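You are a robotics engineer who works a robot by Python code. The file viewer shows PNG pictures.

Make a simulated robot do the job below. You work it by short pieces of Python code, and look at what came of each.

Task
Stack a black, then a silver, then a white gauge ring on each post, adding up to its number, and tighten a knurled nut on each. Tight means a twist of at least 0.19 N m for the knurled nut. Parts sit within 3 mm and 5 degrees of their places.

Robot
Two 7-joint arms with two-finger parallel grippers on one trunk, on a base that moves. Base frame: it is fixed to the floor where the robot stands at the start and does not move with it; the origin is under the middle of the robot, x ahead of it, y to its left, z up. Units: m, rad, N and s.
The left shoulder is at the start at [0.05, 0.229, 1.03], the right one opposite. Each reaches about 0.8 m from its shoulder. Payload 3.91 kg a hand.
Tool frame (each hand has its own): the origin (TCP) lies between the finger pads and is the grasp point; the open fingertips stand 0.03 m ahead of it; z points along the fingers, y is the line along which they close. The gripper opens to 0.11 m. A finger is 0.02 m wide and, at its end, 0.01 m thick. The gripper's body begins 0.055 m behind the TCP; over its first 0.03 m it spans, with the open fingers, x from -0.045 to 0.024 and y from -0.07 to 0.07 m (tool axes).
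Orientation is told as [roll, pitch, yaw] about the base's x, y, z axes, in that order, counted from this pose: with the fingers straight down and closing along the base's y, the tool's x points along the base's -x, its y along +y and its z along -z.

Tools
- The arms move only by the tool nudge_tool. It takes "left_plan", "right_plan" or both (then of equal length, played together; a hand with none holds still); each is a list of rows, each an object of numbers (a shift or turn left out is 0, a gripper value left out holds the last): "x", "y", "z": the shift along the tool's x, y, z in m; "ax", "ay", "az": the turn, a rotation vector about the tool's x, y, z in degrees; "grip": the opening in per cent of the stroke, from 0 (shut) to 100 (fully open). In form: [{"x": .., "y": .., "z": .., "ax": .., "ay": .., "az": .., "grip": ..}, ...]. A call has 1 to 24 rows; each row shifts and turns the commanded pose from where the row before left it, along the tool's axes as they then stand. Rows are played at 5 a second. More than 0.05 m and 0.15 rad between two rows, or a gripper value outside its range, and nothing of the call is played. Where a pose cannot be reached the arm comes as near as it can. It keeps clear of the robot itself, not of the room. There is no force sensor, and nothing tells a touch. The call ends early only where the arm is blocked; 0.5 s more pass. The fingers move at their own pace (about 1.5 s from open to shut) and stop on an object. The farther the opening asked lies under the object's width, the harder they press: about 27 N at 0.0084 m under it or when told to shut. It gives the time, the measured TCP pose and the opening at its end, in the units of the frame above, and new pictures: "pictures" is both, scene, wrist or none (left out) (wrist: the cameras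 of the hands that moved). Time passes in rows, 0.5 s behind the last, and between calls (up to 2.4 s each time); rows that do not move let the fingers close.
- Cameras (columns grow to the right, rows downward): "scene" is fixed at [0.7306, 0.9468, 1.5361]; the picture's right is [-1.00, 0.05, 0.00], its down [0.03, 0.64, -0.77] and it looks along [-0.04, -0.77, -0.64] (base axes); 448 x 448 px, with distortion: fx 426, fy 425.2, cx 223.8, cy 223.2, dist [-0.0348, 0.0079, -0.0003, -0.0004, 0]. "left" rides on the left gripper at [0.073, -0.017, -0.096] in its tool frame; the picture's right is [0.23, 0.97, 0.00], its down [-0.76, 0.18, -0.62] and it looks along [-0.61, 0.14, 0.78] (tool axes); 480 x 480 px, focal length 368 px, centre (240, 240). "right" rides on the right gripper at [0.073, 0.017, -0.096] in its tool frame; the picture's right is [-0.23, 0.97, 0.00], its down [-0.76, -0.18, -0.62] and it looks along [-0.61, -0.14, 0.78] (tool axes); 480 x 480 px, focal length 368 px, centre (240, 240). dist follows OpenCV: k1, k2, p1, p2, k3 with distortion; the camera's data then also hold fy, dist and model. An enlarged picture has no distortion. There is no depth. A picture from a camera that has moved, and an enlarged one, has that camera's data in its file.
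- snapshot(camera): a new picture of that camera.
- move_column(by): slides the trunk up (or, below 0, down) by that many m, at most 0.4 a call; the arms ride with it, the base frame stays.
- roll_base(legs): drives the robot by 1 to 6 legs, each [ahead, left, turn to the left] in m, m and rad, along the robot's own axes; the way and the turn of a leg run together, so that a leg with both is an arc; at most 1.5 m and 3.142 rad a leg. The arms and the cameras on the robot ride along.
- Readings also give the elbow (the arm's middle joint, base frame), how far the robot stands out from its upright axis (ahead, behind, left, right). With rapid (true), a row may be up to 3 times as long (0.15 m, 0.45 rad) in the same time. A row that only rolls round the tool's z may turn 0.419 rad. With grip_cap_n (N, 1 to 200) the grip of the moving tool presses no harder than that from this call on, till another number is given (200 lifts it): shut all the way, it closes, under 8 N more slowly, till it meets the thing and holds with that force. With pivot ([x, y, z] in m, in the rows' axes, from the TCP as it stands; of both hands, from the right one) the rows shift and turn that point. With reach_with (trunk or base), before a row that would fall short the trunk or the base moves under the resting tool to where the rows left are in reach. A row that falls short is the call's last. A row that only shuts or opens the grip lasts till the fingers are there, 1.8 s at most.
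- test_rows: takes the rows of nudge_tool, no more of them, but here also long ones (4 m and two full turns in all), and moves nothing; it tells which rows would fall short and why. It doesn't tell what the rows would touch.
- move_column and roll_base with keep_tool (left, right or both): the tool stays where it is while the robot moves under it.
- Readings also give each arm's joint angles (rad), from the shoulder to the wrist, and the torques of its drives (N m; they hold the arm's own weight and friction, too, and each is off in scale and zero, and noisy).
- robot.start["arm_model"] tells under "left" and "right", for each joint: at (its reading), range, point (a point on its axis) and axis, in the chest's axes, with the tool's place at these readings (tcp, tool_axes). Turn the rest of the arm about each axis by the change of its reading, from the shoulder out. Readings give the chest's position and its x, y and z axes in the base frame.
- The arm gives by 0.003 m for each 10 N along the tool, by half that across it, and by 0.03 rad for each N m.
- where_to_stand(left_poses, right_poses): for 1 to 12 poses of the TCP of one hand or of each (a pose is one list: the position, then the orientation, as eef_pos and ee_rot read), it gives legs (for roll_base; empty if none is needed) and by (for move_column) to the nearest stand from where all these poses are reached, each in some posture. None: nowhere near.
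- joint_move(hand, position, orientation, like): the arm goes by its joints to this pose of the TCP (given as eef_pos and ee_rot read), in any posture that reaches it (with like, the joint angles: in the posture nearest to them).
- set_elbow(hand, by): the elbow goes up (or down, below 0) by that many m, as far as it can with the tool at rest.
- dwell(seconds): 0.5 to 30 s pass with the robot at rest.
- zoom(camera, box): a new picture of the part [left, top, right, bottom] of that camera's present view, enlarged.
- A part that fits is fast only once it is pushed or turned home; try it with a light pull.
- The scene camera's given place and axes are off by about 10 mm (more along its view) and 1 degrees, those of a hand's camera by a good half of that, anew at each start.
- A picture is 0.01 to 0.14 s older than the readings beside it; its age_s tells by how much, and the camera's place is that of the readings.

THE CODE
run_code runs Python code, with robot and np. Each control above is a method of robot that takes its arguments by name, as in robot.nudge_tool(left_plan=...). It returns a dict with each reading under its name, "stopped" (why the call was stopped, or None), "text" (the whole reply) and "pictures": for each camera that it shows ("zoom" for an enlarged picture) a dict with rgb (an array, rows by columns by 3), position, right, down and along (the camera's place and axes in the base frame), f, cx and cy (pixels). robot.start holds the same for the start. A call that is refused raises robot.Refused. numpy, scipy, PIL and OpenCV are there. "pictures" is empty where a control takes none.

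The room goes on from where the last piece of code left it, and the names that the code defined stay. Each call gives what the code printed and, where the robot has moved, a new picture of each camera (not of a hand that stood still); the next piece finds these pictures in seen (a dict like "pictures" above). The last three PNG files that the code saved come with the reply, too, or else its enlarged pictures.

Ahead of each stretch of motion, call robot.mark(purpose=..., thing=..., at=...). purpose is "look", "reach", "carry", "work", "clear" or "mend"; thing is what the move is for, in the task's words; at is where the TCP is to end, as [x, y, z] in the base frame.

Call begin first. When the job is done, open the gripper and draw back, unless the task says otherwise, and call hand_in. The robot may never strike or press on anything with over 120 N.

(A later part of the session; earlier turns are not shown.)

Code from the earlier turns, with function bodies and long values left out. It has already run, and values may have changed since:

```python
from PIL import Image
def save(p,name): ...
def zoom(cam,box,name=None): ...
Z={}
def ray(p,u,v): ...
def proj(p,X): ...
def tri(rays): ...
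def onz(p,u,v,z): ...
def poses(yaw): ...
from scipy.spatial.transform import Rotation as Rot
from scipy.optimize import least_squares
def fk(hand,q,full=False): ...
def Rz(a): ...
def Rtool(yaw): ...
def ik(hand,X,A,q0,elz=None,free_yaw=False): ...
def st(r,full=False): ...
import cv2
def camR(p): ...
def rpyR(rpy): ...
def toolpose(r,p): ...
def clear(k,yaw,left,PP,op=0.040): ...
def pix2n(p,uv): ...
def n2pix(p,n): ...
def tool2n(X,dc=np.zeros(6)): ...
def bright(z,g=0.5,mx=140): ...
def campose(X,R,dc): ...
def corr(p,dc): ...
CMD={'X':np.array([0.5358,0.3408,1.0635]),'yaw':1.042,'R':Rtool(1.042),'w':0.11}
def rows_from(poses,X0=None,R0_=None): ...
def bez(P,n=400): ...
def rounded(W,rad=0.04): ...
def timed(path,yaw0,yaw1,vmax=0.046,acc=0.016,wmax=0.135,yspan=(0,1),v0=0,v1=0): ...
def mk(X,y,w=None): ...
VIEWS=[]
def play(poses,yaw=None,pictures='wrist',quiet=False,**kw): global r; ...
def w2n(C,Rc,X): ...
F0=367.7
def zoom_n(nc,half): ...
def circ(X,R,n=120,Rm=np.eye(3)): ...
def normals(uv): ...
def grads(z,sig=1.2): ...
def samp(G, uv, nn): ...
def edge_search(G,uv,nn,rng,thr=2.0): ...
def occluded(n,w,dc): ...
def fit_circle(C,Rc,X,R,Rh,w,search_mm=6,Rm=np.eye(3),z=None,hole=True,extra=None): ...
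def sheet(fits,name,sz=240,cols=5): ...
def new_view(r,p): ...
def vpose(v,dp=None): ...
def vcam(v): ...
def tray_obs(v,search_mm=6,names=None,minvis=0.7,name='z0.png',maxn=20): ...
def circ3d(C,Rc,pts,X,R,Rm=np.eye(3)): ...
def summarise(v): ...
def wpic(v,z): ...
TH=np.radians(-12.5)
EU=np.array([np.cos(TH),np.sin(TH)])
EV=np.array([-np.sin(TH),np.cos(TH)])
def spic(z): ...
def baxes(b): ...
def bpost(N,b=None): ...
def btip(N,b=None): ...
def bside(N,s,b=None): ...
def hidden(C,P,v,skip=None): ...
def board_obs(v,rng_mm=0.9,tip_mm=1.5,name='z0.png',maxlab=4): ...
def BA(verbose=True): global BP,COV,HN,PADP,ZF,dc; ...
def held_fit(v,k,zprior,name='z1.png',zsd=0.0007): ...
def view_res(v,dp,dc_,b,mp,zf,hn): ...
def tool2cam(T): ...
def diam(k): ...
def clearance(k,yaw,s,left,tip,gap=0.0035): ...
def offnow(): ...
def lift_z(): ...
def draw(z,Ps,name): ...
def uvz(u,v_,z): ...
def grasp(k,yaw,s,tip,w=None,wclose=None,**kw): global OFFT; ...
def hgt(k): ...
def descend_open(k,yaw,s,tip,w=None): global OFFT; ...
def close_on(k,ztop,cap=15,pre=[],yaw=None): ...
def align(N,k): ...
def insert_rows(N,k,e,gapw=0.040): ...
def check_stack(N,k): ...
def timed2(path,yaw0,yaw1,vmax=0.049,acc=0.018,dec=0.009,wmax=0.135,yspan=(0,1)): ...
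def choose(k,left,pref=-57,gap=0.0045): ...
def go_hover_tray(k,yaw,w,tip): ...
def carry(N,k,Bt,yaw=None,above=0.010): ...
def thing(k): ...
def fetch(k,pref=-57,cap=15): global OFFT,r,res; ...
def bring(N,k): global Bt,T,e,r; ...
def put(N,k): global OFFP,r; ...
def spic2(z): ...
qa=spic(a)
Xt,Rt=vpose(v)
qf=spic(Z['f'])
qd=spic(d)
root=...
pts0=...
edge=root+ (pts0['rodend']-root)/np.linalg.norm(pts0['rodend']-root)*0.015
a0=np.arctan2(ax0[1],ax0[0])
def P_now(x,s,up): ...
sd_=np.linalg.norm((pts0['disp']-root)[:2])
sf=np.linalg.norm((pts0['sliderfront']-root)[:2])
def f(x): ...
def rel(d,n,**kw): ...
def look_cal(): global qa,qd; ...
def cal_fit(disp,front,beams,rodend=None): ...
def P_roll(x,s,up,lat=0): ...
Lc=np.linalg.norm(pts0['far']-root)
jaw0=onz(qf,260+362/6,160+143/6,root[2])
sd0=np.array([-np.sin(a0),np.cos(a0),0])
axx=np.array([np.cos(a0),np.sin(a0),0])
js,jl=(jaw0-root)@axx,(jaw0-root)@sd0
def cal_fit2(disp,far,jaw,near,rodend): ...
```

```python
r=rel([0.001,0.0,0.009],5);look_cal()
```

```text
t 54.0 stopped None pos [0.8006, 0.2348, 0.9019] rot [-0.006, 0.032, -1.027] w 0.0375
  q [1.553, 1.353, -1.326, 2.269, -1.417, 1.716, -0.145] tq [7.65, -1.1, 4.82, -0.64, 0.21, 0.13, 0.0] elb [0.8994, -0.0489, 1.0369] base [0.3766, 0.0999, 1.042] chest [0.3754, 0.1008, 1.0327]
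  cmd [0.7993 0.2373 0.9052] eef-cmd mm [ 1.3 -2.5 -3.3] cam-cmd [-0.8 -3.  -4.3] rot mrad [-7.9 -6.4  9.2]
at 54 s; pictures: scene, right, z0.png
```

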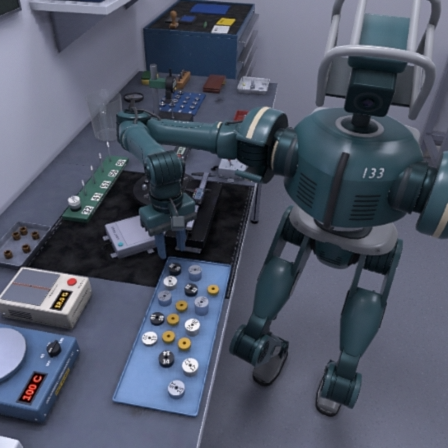

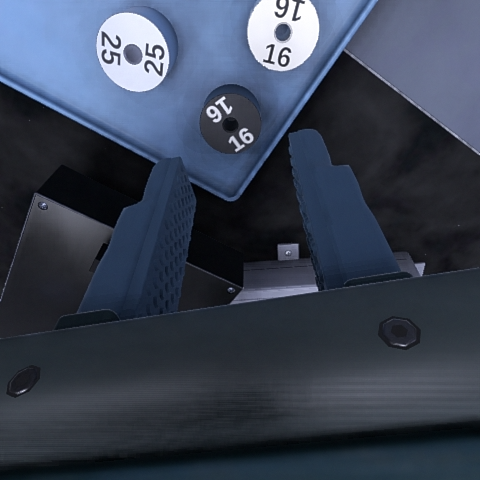

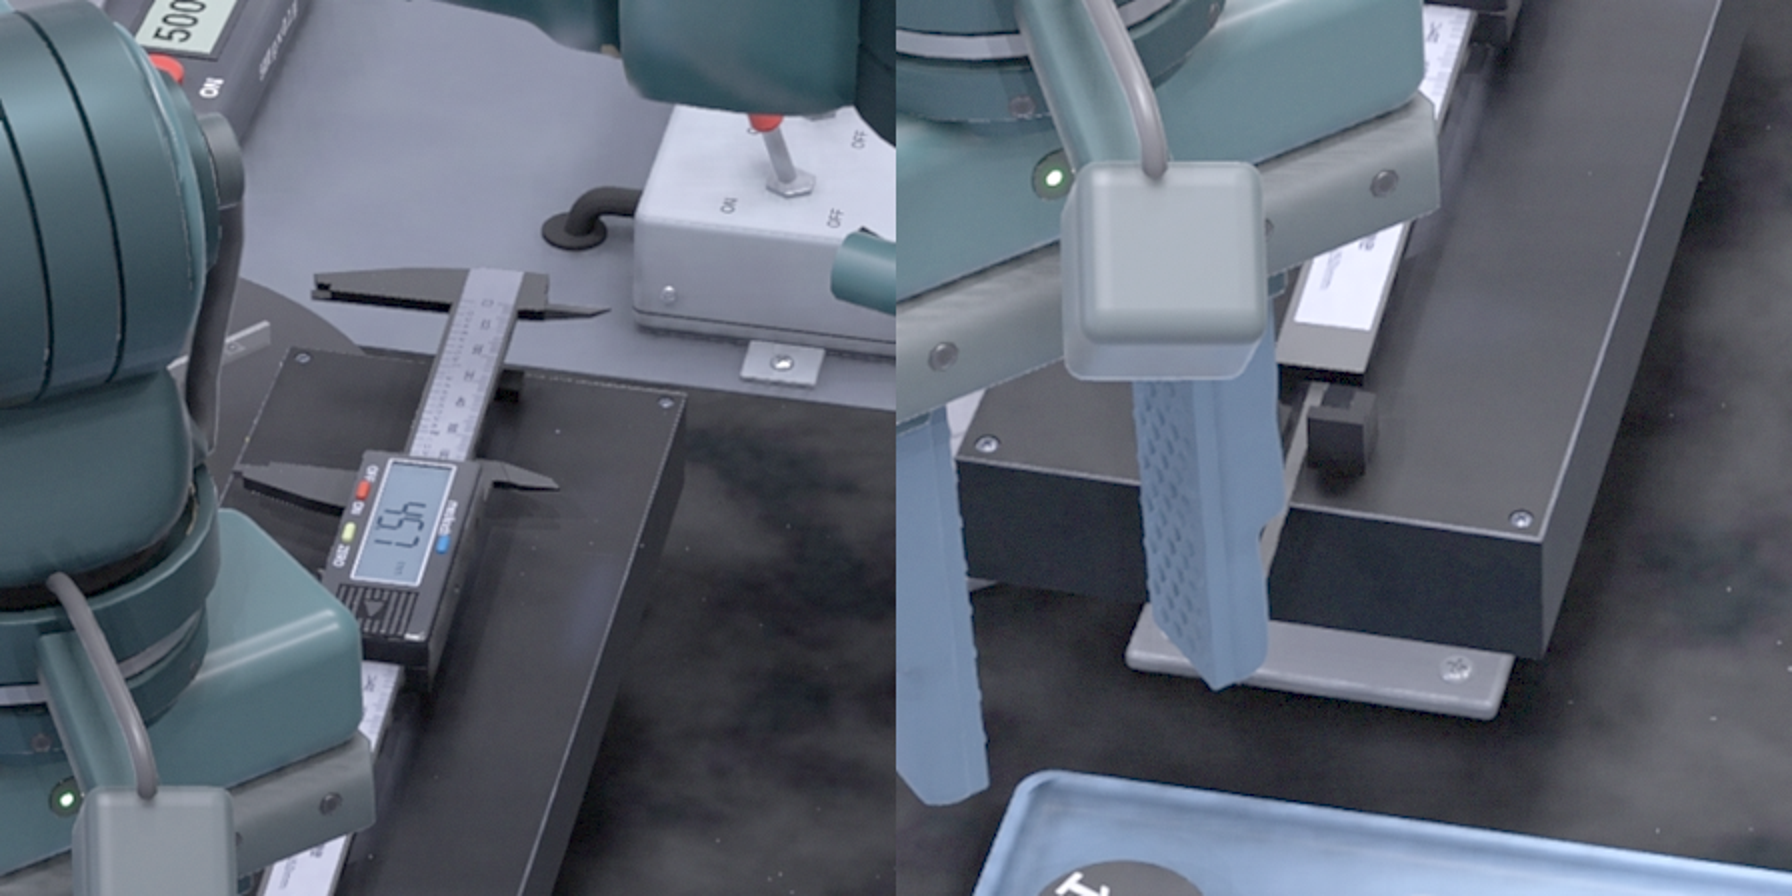

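```python
r=rel([*(EV*0.004),-0.0003],3);look_cal()
o=robot.start['pictures']['scene']['rgb'];Image.fromarray(bright({'rgb':o},0.6,220)).crop((165,150,240,225)).resize((896,896),Image.BICUBIC).save('z1.png')
```

```text
t 54.8 stopped None pos [0.7995, 0.2387, 0.9008] rot [-0.006, 0.032, -1.025] w 0.0376
  q [1.552, 1.339, -1.328, 2.258, -1.421, 1.716, -0.145] tq [7.16, -1.01, 4.59, -0.85, 0.12, -0.1, 0.06] elb [0.9032, -0.0455, 1.0354] base [0.3766, 0.0999, 1.042] chest [0.3754, 0.1008, 1.0328]
  cmd [0.8002 0.2412 0.9049] eef-cmd mm [-0.7 -2.5 -4.1] cam-cmd [-0.4 -2.9 -5.3] rot mrad [-8.5 -7.6 13.7]
at 55 s; pictures: scene, right, z0.png, z1.png
```

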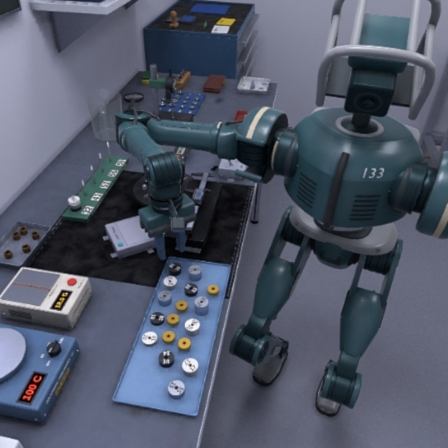

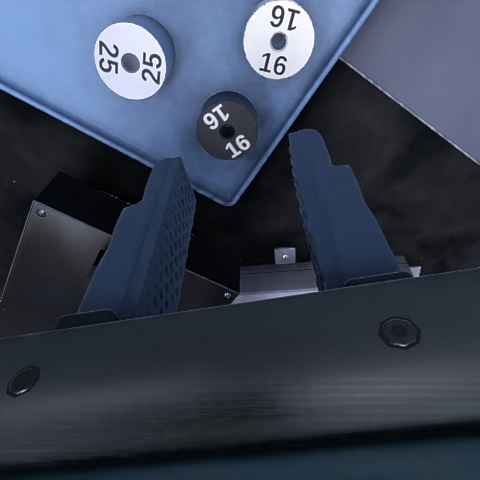

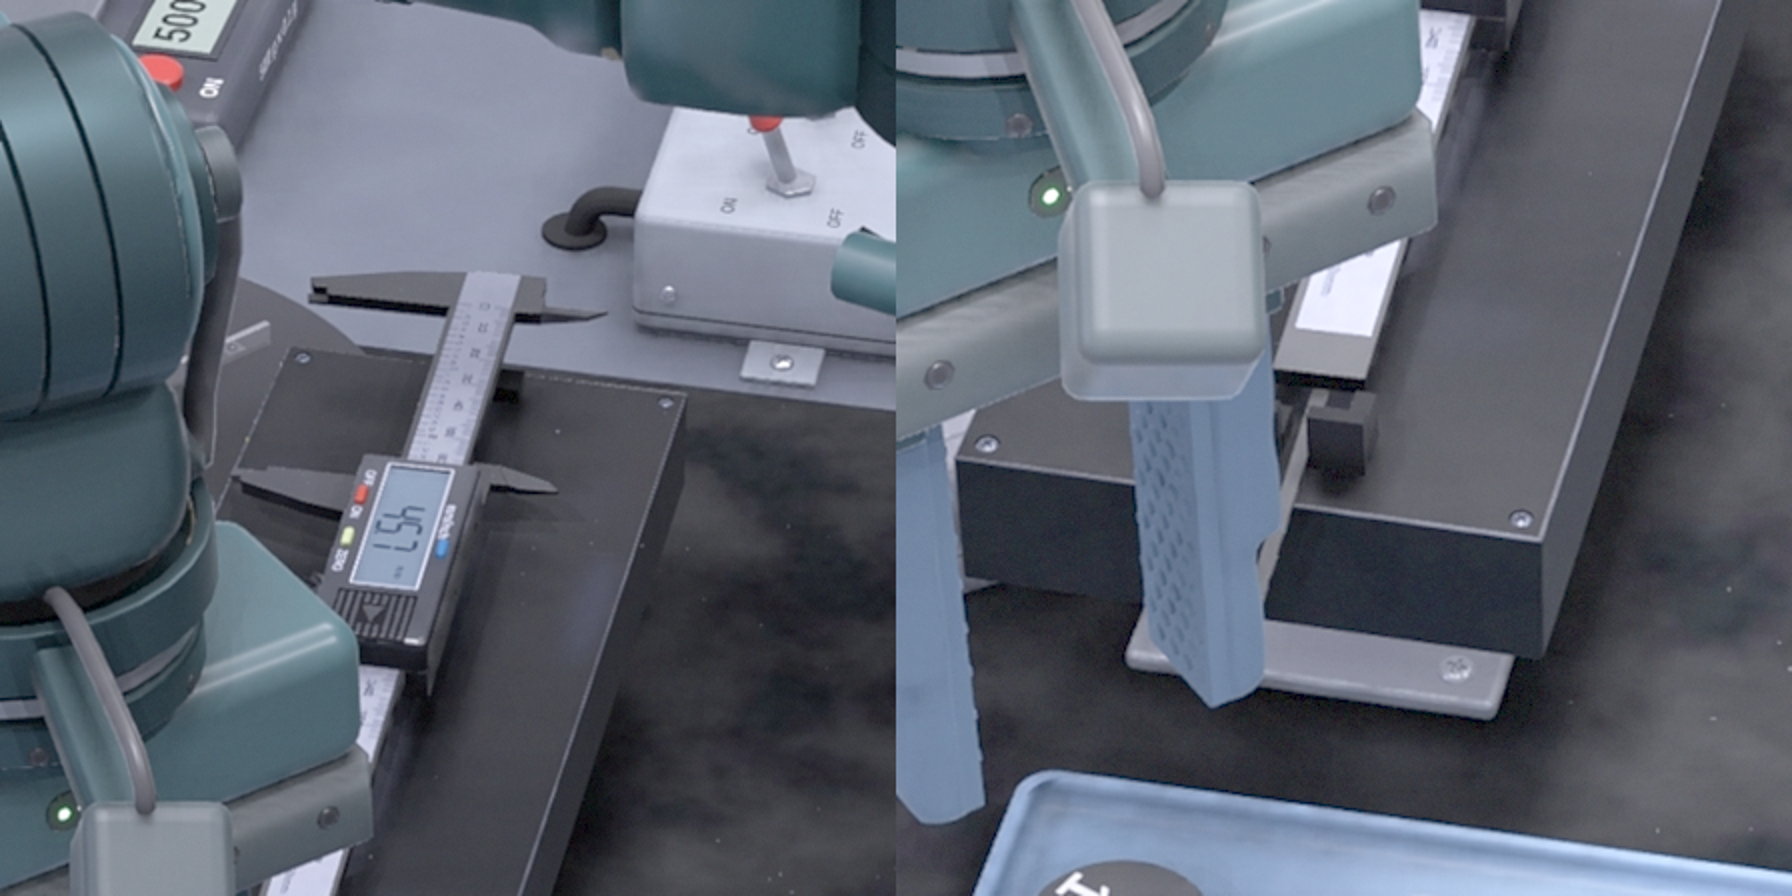

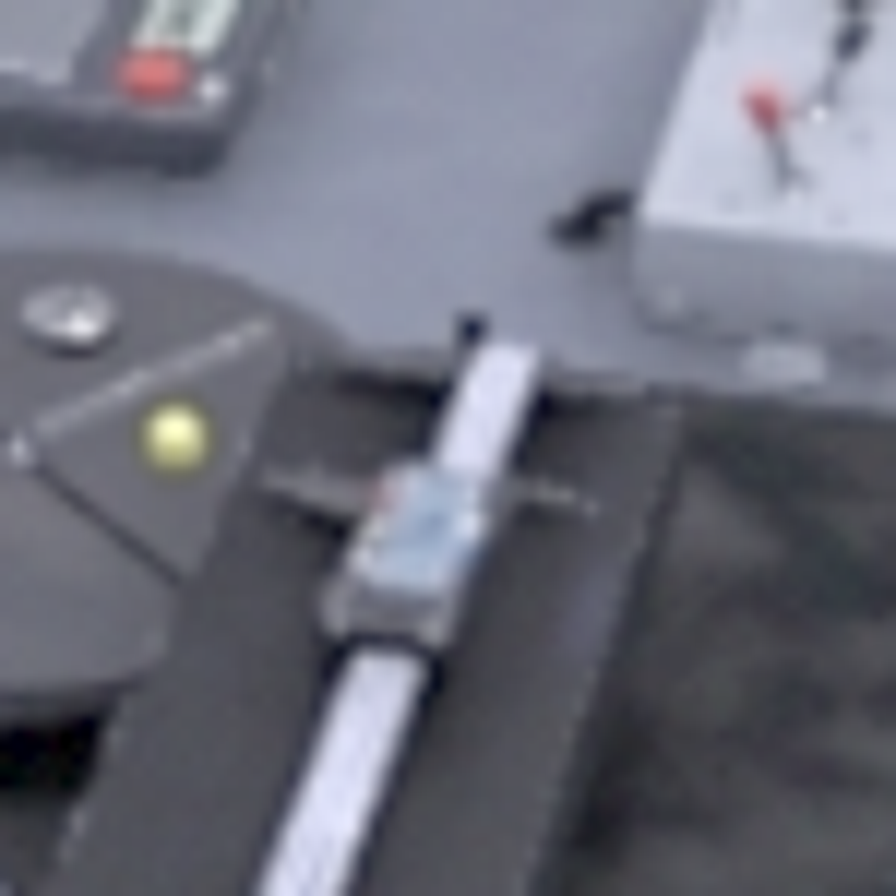

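```python
X0=CMD['X'].copy()
r=play([(X0+[0,0,z_],CMD['R'],None) for z_ in (0.0012,0.0024,0.0036,0.005,0.007,0.011,0.017,0.022)]);look_cal()
```

```text
t 56.8 stopped None pos [0.8009, 0.24, 0.9225] rot [-0.006, 0.032, -1.027] w 0.0371
  q [1.59, 1.323, -1.288, 2.238, -1.368, 1.772, -0.138] tq [8.12, -1.41, 4.99, -1.11, 0.25, 0.05, 0.03] elb [0.9024, -0.0409, 1.0377] base [0.3766, 0.0999, 1.042] chest [0.3755, 0.1009, 1.0328]
  cmd [0.8002 0.2412 0.9269] eef-cmd mm [ 0.7 -1.2 -4.4] cam-cmd [ 0.5 -1.3 -4.9] rot mrad [-7.7 -8.3 10.8]
at 57 s; pictures: scene, right, z0.png
```

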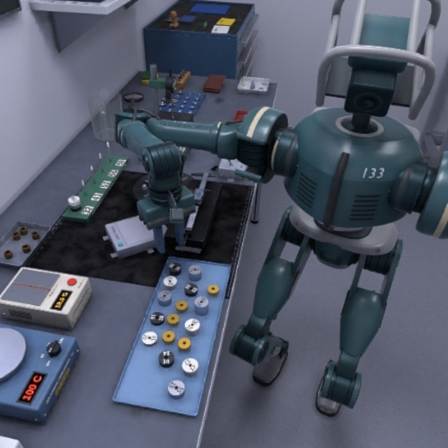

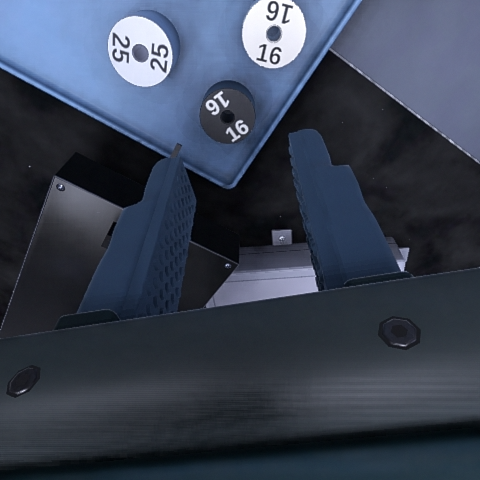

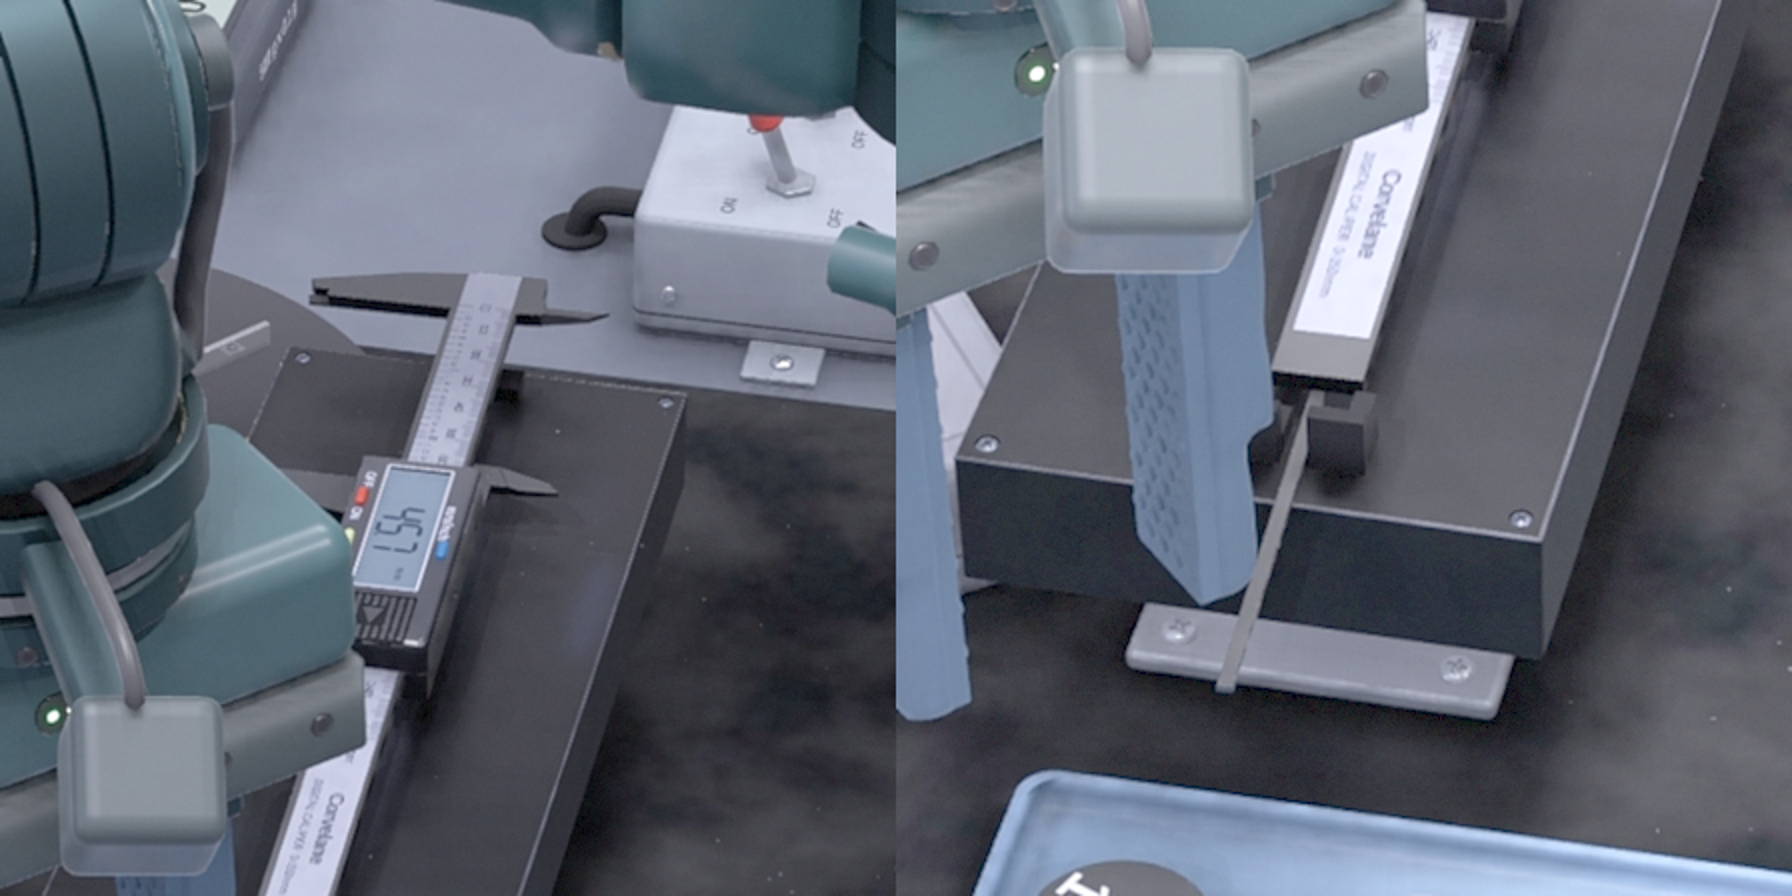

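```python
v=new_view(r,r['pictures']['right']);VIEWS.pop();Xt,Rt=vpose(v);CMD['X']=Xt.copy();CMD['R']=Rt.copy()
zr=zoom('right',[138,110,218,190]);Image.fromarray(bright(zr,0.7,200)).resize((896,896),Image.BICUBIC).save('z0.png')
X_,e_=tri([ray(qa,(1226-896)/2,686/2),ray(wpic(v,dict(f=F0,cx=240,cy=240)),178.5,144.5)]);print('rod end',X_.round(4),e_,X_[:2]@EU,X_[:2]@EV);rodend=X_
for k_,p_ in pts0.items(): print(k_,round(p_[:2]@EU,4),round(p_[:2]@EV,4),(2*proj(qd,p_)).round(0),(2*proj(qa,p_)).round(0))
print('stand near edge v',np.array([0.7275,0.2021])@EV,np.array([0.7308,0.1956])@EV+0.003)
# the start picture in the same frame as the present enlargement
def warp(src,dst):
    u,v_=np.meshgrid(np.arange(896)/2+.25,np.arange(896)/2+.25)
    return cv2.remap(src['rgb'].astype(np.uint8),((u-dst['cx'])/dst['f']*src['f']+src['cx']-.5).astype(np.float32),((v_-dst['cy'])/dst['f']*src['f']+src['cy']-.5).astype(np.float32),cv2.INTER_CUBIC)
Image.fromarray(np.hstack([bright({'rgb':warp(Z['f'],qd)},0.6,220),bright({'rgb':warp(Z['f'],qa)},0.5,200)])).save('z1.png')
```

```text
rod end [0.7759 0.2339 0.8728] [np.float64(0.00018406782516229884), np.float64(0.00018406782516230204)] 0.706925141122648 0.39630152808886315
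far 0.7079 0.1067 [506. 348.] [ 708. -388.]
near 0.7085 0.3335 [274. 966.] [417. 386.]
rodend 0.7081 0.3875 [ 209. 1153.] [337. 621.]
disp 0.7083 0.1925 [425. 529.] [ 606. -160.]
sliderfront 0.7072 0.2339 [389. 641.] [561. -21.]
stand near edge v 0.3547692421789084 0.3521375688586245
at 57 s; pictures: z0.png, z1.png
```

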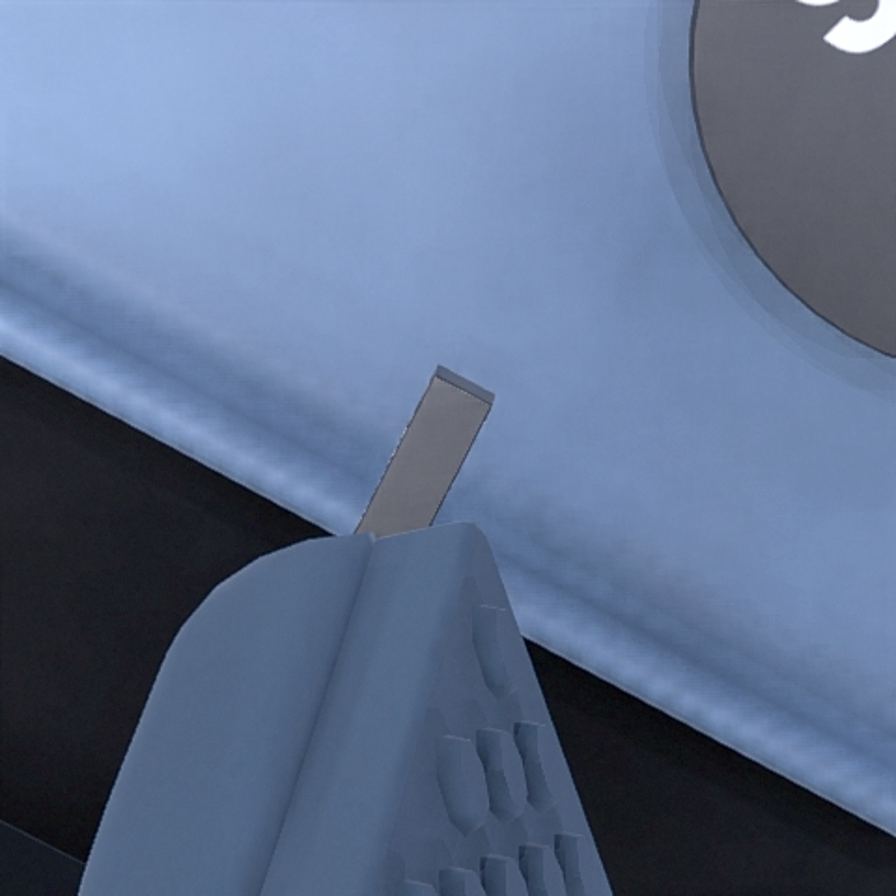

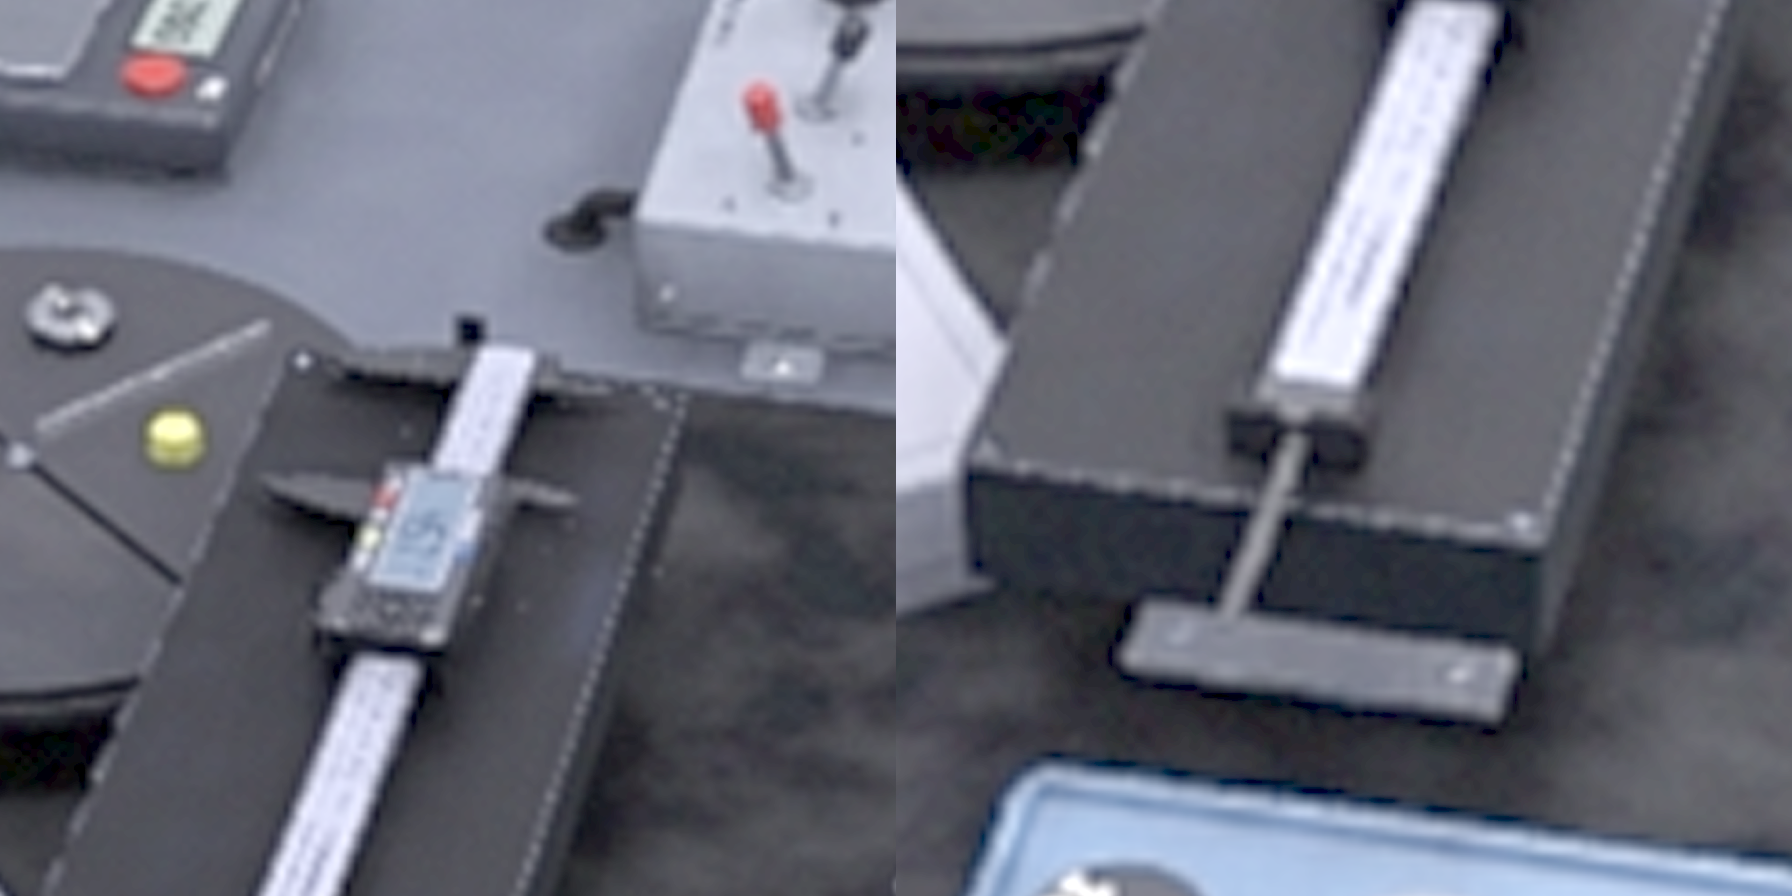

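```python
robot.mark(purpose='mend',thing='caliper moved by the fingertip',at=[float(a) for a in uvz(0.7072,0.384,0.897)])
CMD['yaw']=-1.027;YC=TH-np.pi/2
tgt=uvz(0.7072,0.384,0.897)
X,y=timed2(rounded([CMD['X'],np.r_[tgt[:2],0.926],tgt],0.008),CMD['yaw'],YC,acc=0.008,dec=0.005,yspan=(0,0.6))
print(len(X),X.round(4))
r=play(mk(X,y,0.018),y[-1]);look_cal()
```

```text
11 [[0.7977 0.238  0.9227]
 [0.7929 0.2347 0.9234]
 [0.7881 0.2315 0.924 ]
 [0.7833 0.2283 0.9247]
 [0.7784 0.2251 0.9252]
 [0.7744 0.2224 0.9225]
 [0.7735 0.2218 0.9168]
 [0.7735 0.2218 0.911 ]
 [0.7735 0.2218 0.9052]
 [0.7735 0.2218 0.8995]
 [0.7735 0.2218 0.897 ]]
t 59.4 stopped None pos [0.7735, 0.2218, 0.8971] rot [0.001, 0.004, -1.786] w 0.0186
  q [1.543, 1.346, -1.326, 2.375, -1.421, 1.724, 0.726] tq [6.95, -0.18, 4.54, -0.82, 0.16, 0.02, -0.04] elb [0.8987, -0.0471, 1.0383] base [0.3766, 0.0999, 1.042] chest [0.3761, 0.1002, 1.0356]
  cmd [0.7735 0.2218 0.897 ] eef-cmd mm [-0.  -0.   0.1] cam-cmd [-0.6 -0.3 -0.7] rot mrad [ 0.9 -1.1  1.9]
at 59 s; pictures: scene, right, z0.png
```

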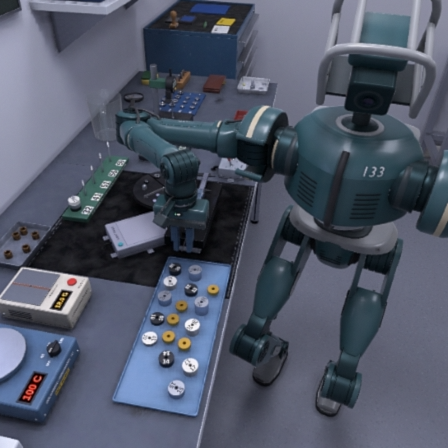

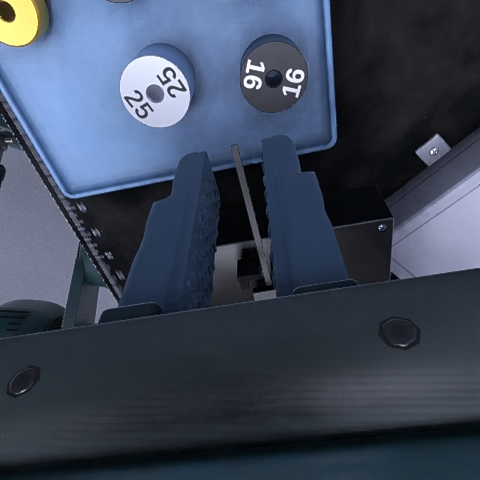

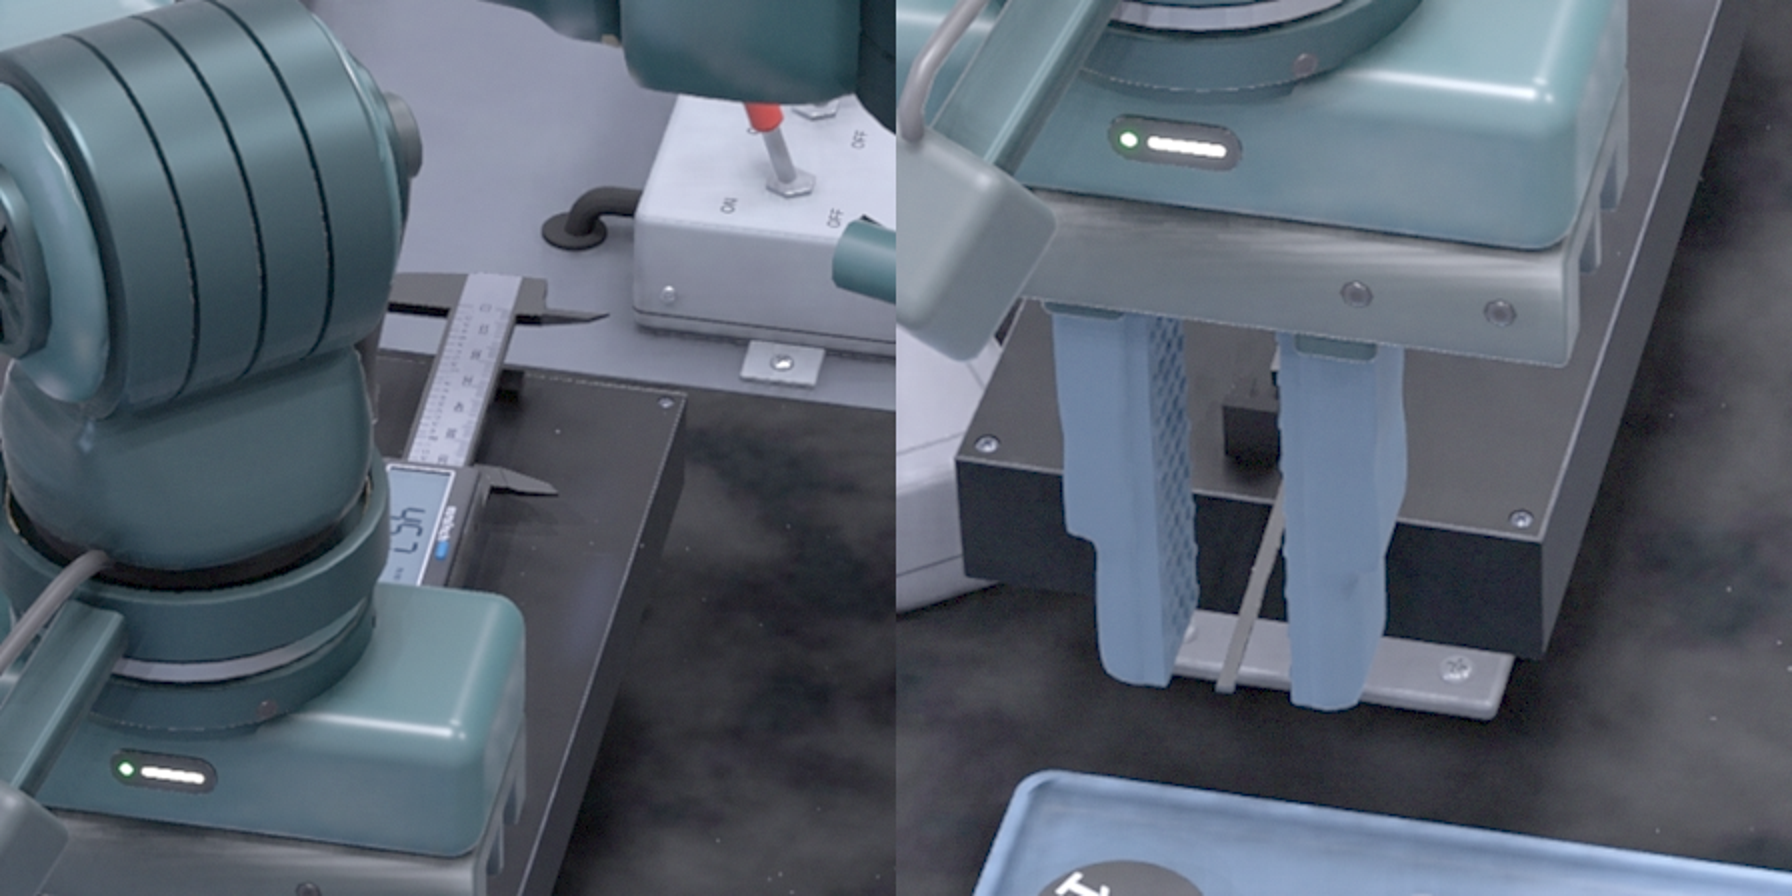

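```python
X0=CMD['X'].copy();ev3=np.r_[EV,0]
ps=[(X0,CMD['R'],0.0)]+[(X0+ev3*d_+[0,0,dz],CMD['R'],None) for d_,dz in[(0.003,0),(0.006,0),(0.009,0.0005),(0.011,0.001)]]
r=play(ps,grip_cap_n=8);look_cal()
```

```text
t 61.7 stopped None pos [0.7754, 0.2324, 0.8977] rot [0.003, 0.004, -1.783] w 0.002
  q [1.541, 1.307, -1.326, 2.342, -1.429, 1.73, 0.726] tq [7.86, -0.43, 5.09, -0.6, 0.34, -0.28, 0.04] elb [0.9005, -0.0379, 1.0392] base [0.3766, 0.0999, 1.042] chest [0.3761, 0.1002, 1.0357]
  cmd [0.7759 0.2326 0.898 ] eef-cmd mm [-0.5 -0.2 -0.3] cam-cmd [-1.4 -0.7  0.6] rot mrad [ 2.6 -2.2  4.2]
at 62 s; pictures: scene, right, z0.png
```

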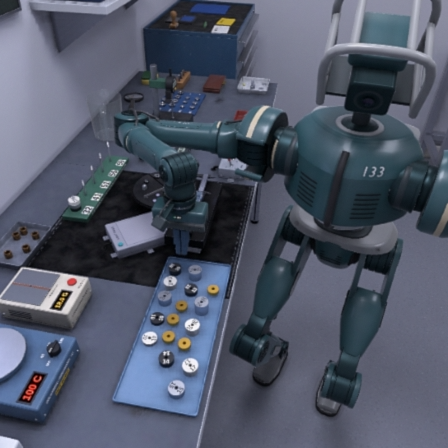

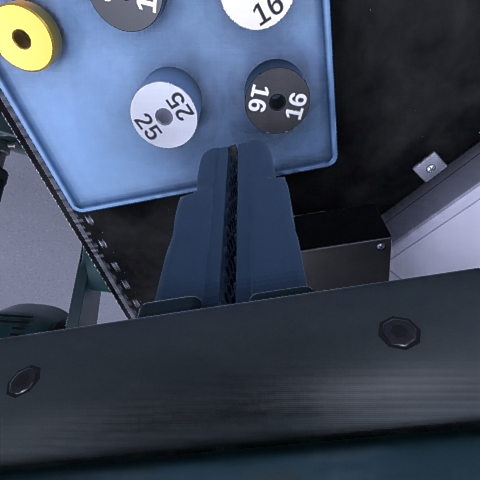

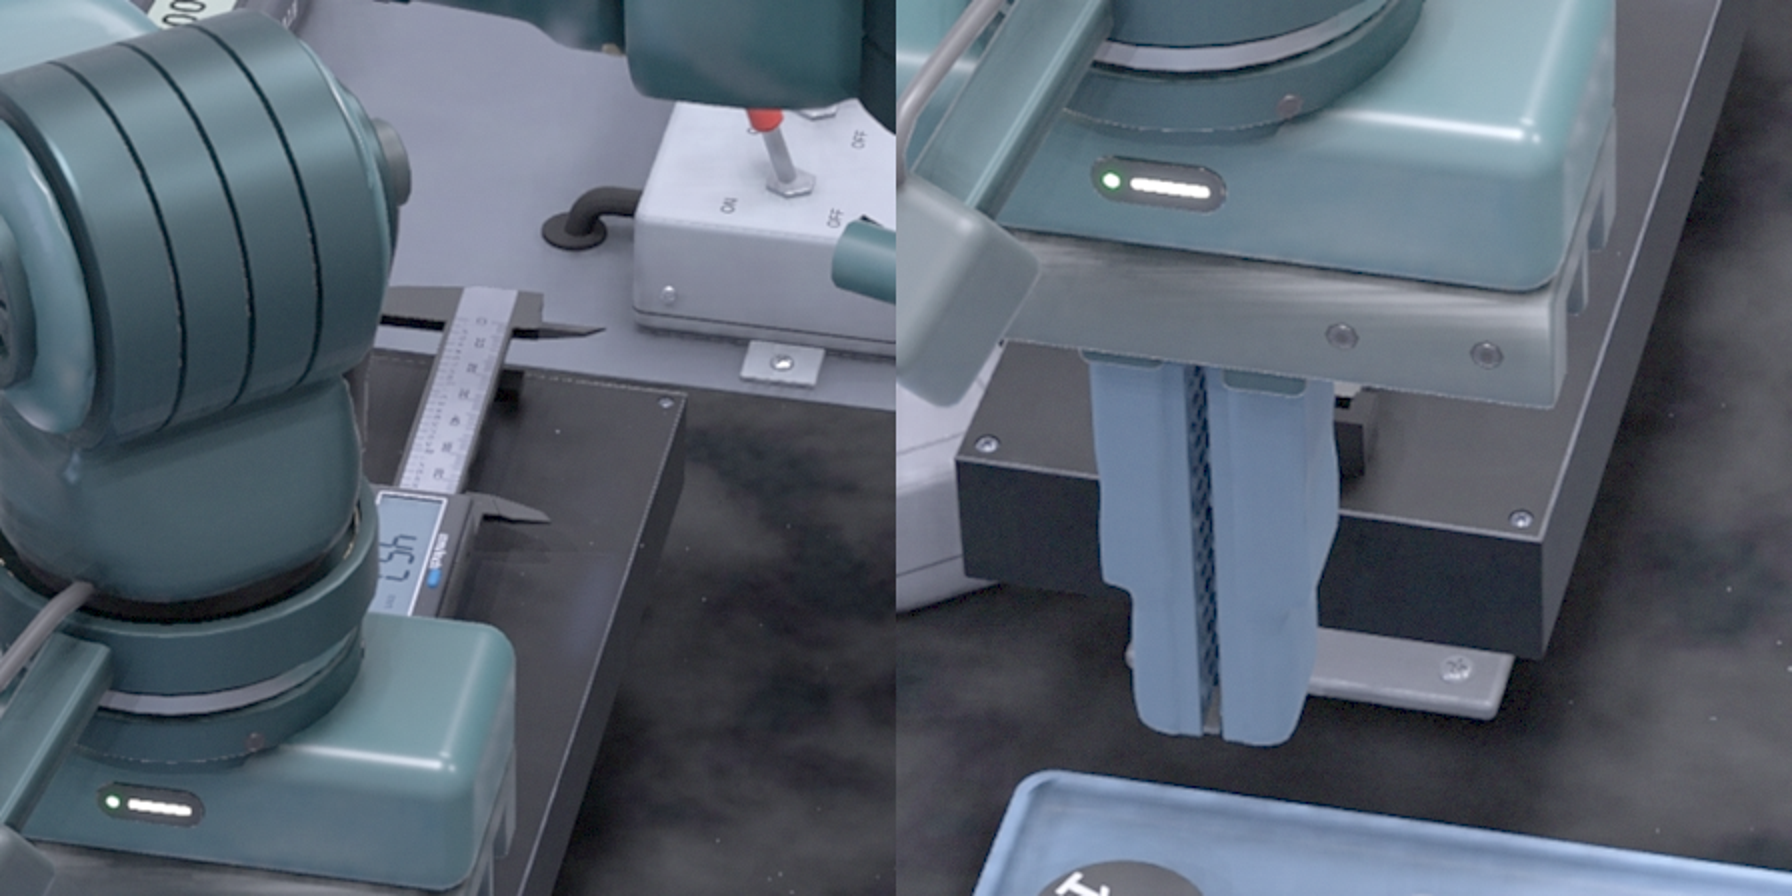

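```python
r=rel([0,0,0.0042],4);look_cal()
```

```text
t 62.8 stopped None pos [0.7745, 0.2319, 0.9032] rot [0.003, 0.005, -1.783] w 0.0017
  q [1.55, 1.306, -1.318, 2.34, -1.419, 1.74, 0.728] tq [8.21, -1.45, 4.95, -0.27, 0.64, -0.07, 0.15] elb [0.9028, -0.032, 1.0386] base [0.3766, 0.0999, 1.042] chest [0.3763, 0.1002, 1.0356]
  cmd [0.7759 0.2326 0.9022] eef-cmd mm [-1.4 -0.7  1. ] cam-cmd [-1.3 -0.5  0.2] rot mrad [ 2.  -4.7  3.8]
at 63 s; pictures: scene, right, z0.png
```

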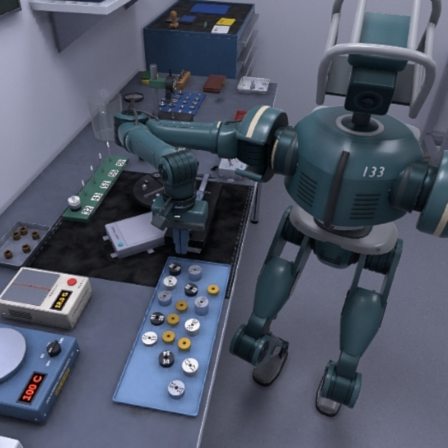

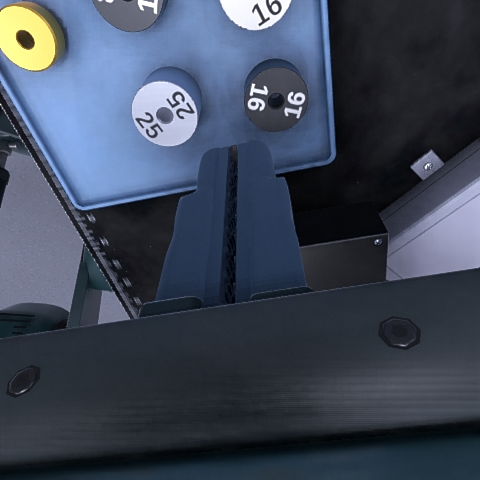

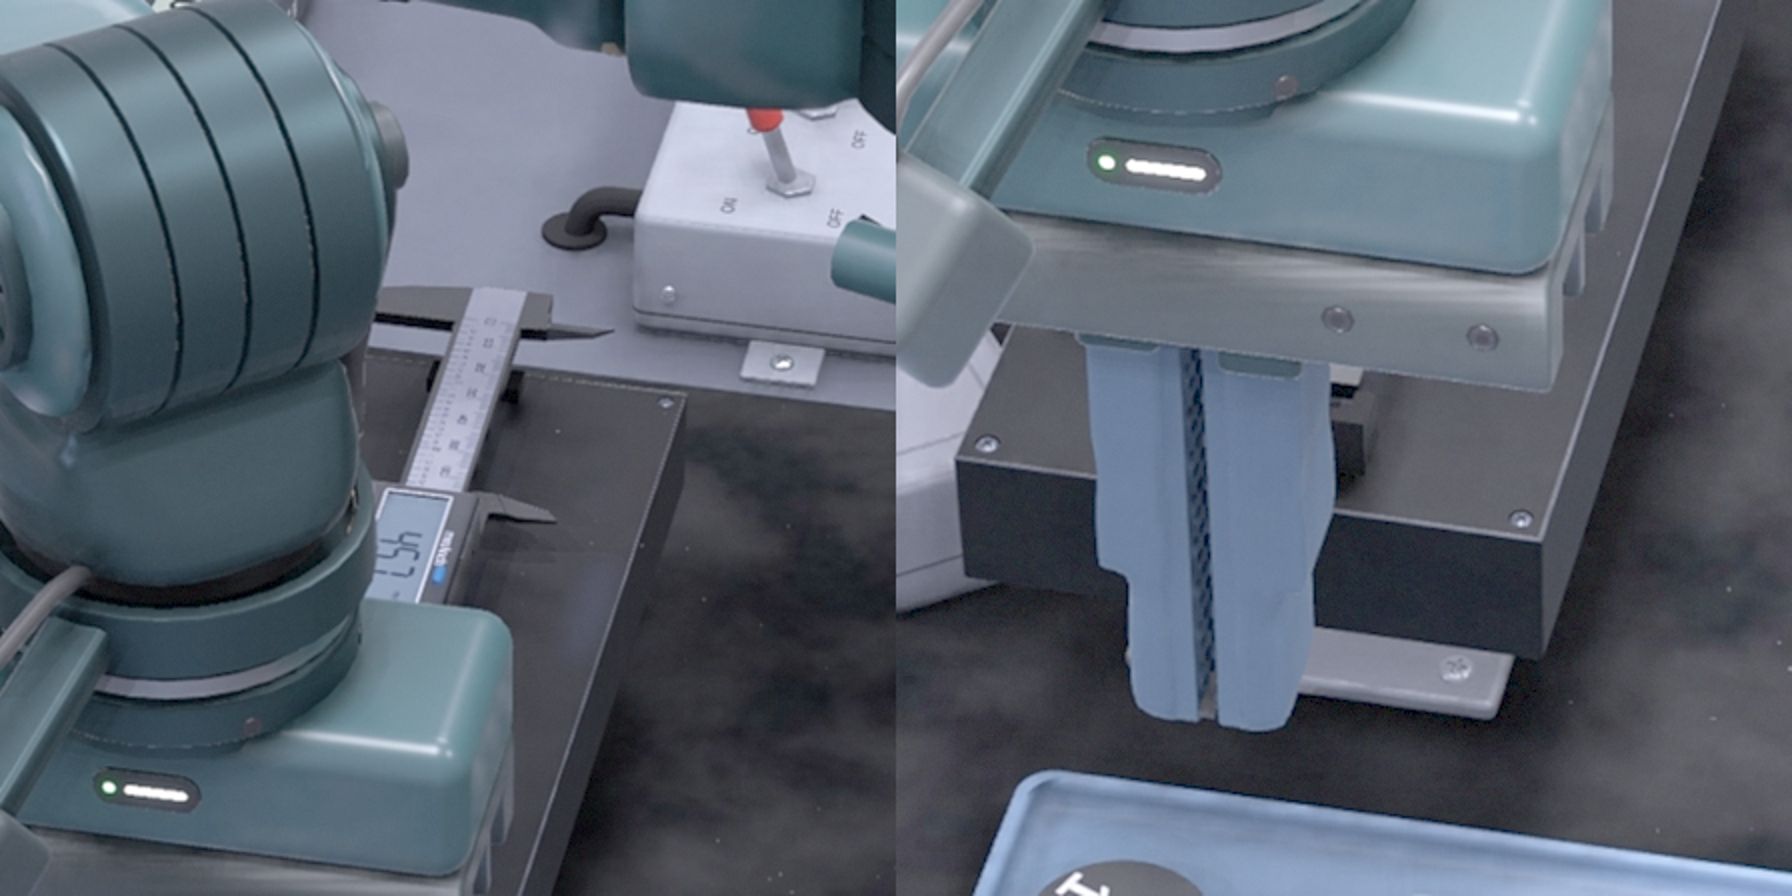

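```python
r=rel(ev3*0.0075,4);look_cal()
```

```text
t 64.1 stopped None pos [0.7769, 0.24, 0.9013] rot [0.003, 0.002, -1.783] w 0.0016
  q [1.546, 1.283, -1.319, 2.316, -1.424, 1.742, 0.728] tq [7.72, -1.34, 5.01, -1.09, 0.16, -0.26, 0.08] elb [0.9049, -0.0288, 1.0374] base [0.3766, 0.0999, 1.042] chest [0.3762, 0.1001, 1.0357]
  cmd [0.7776 0.2399 0.9022] eef-cmd mm [-0.7  0.1 -0.9] cam-cmd [-1.5 -1.2 -0.1] rot mrad [-0.3 -2.   4.2]
at 64 s; pictures: scene, right, z0.png
```

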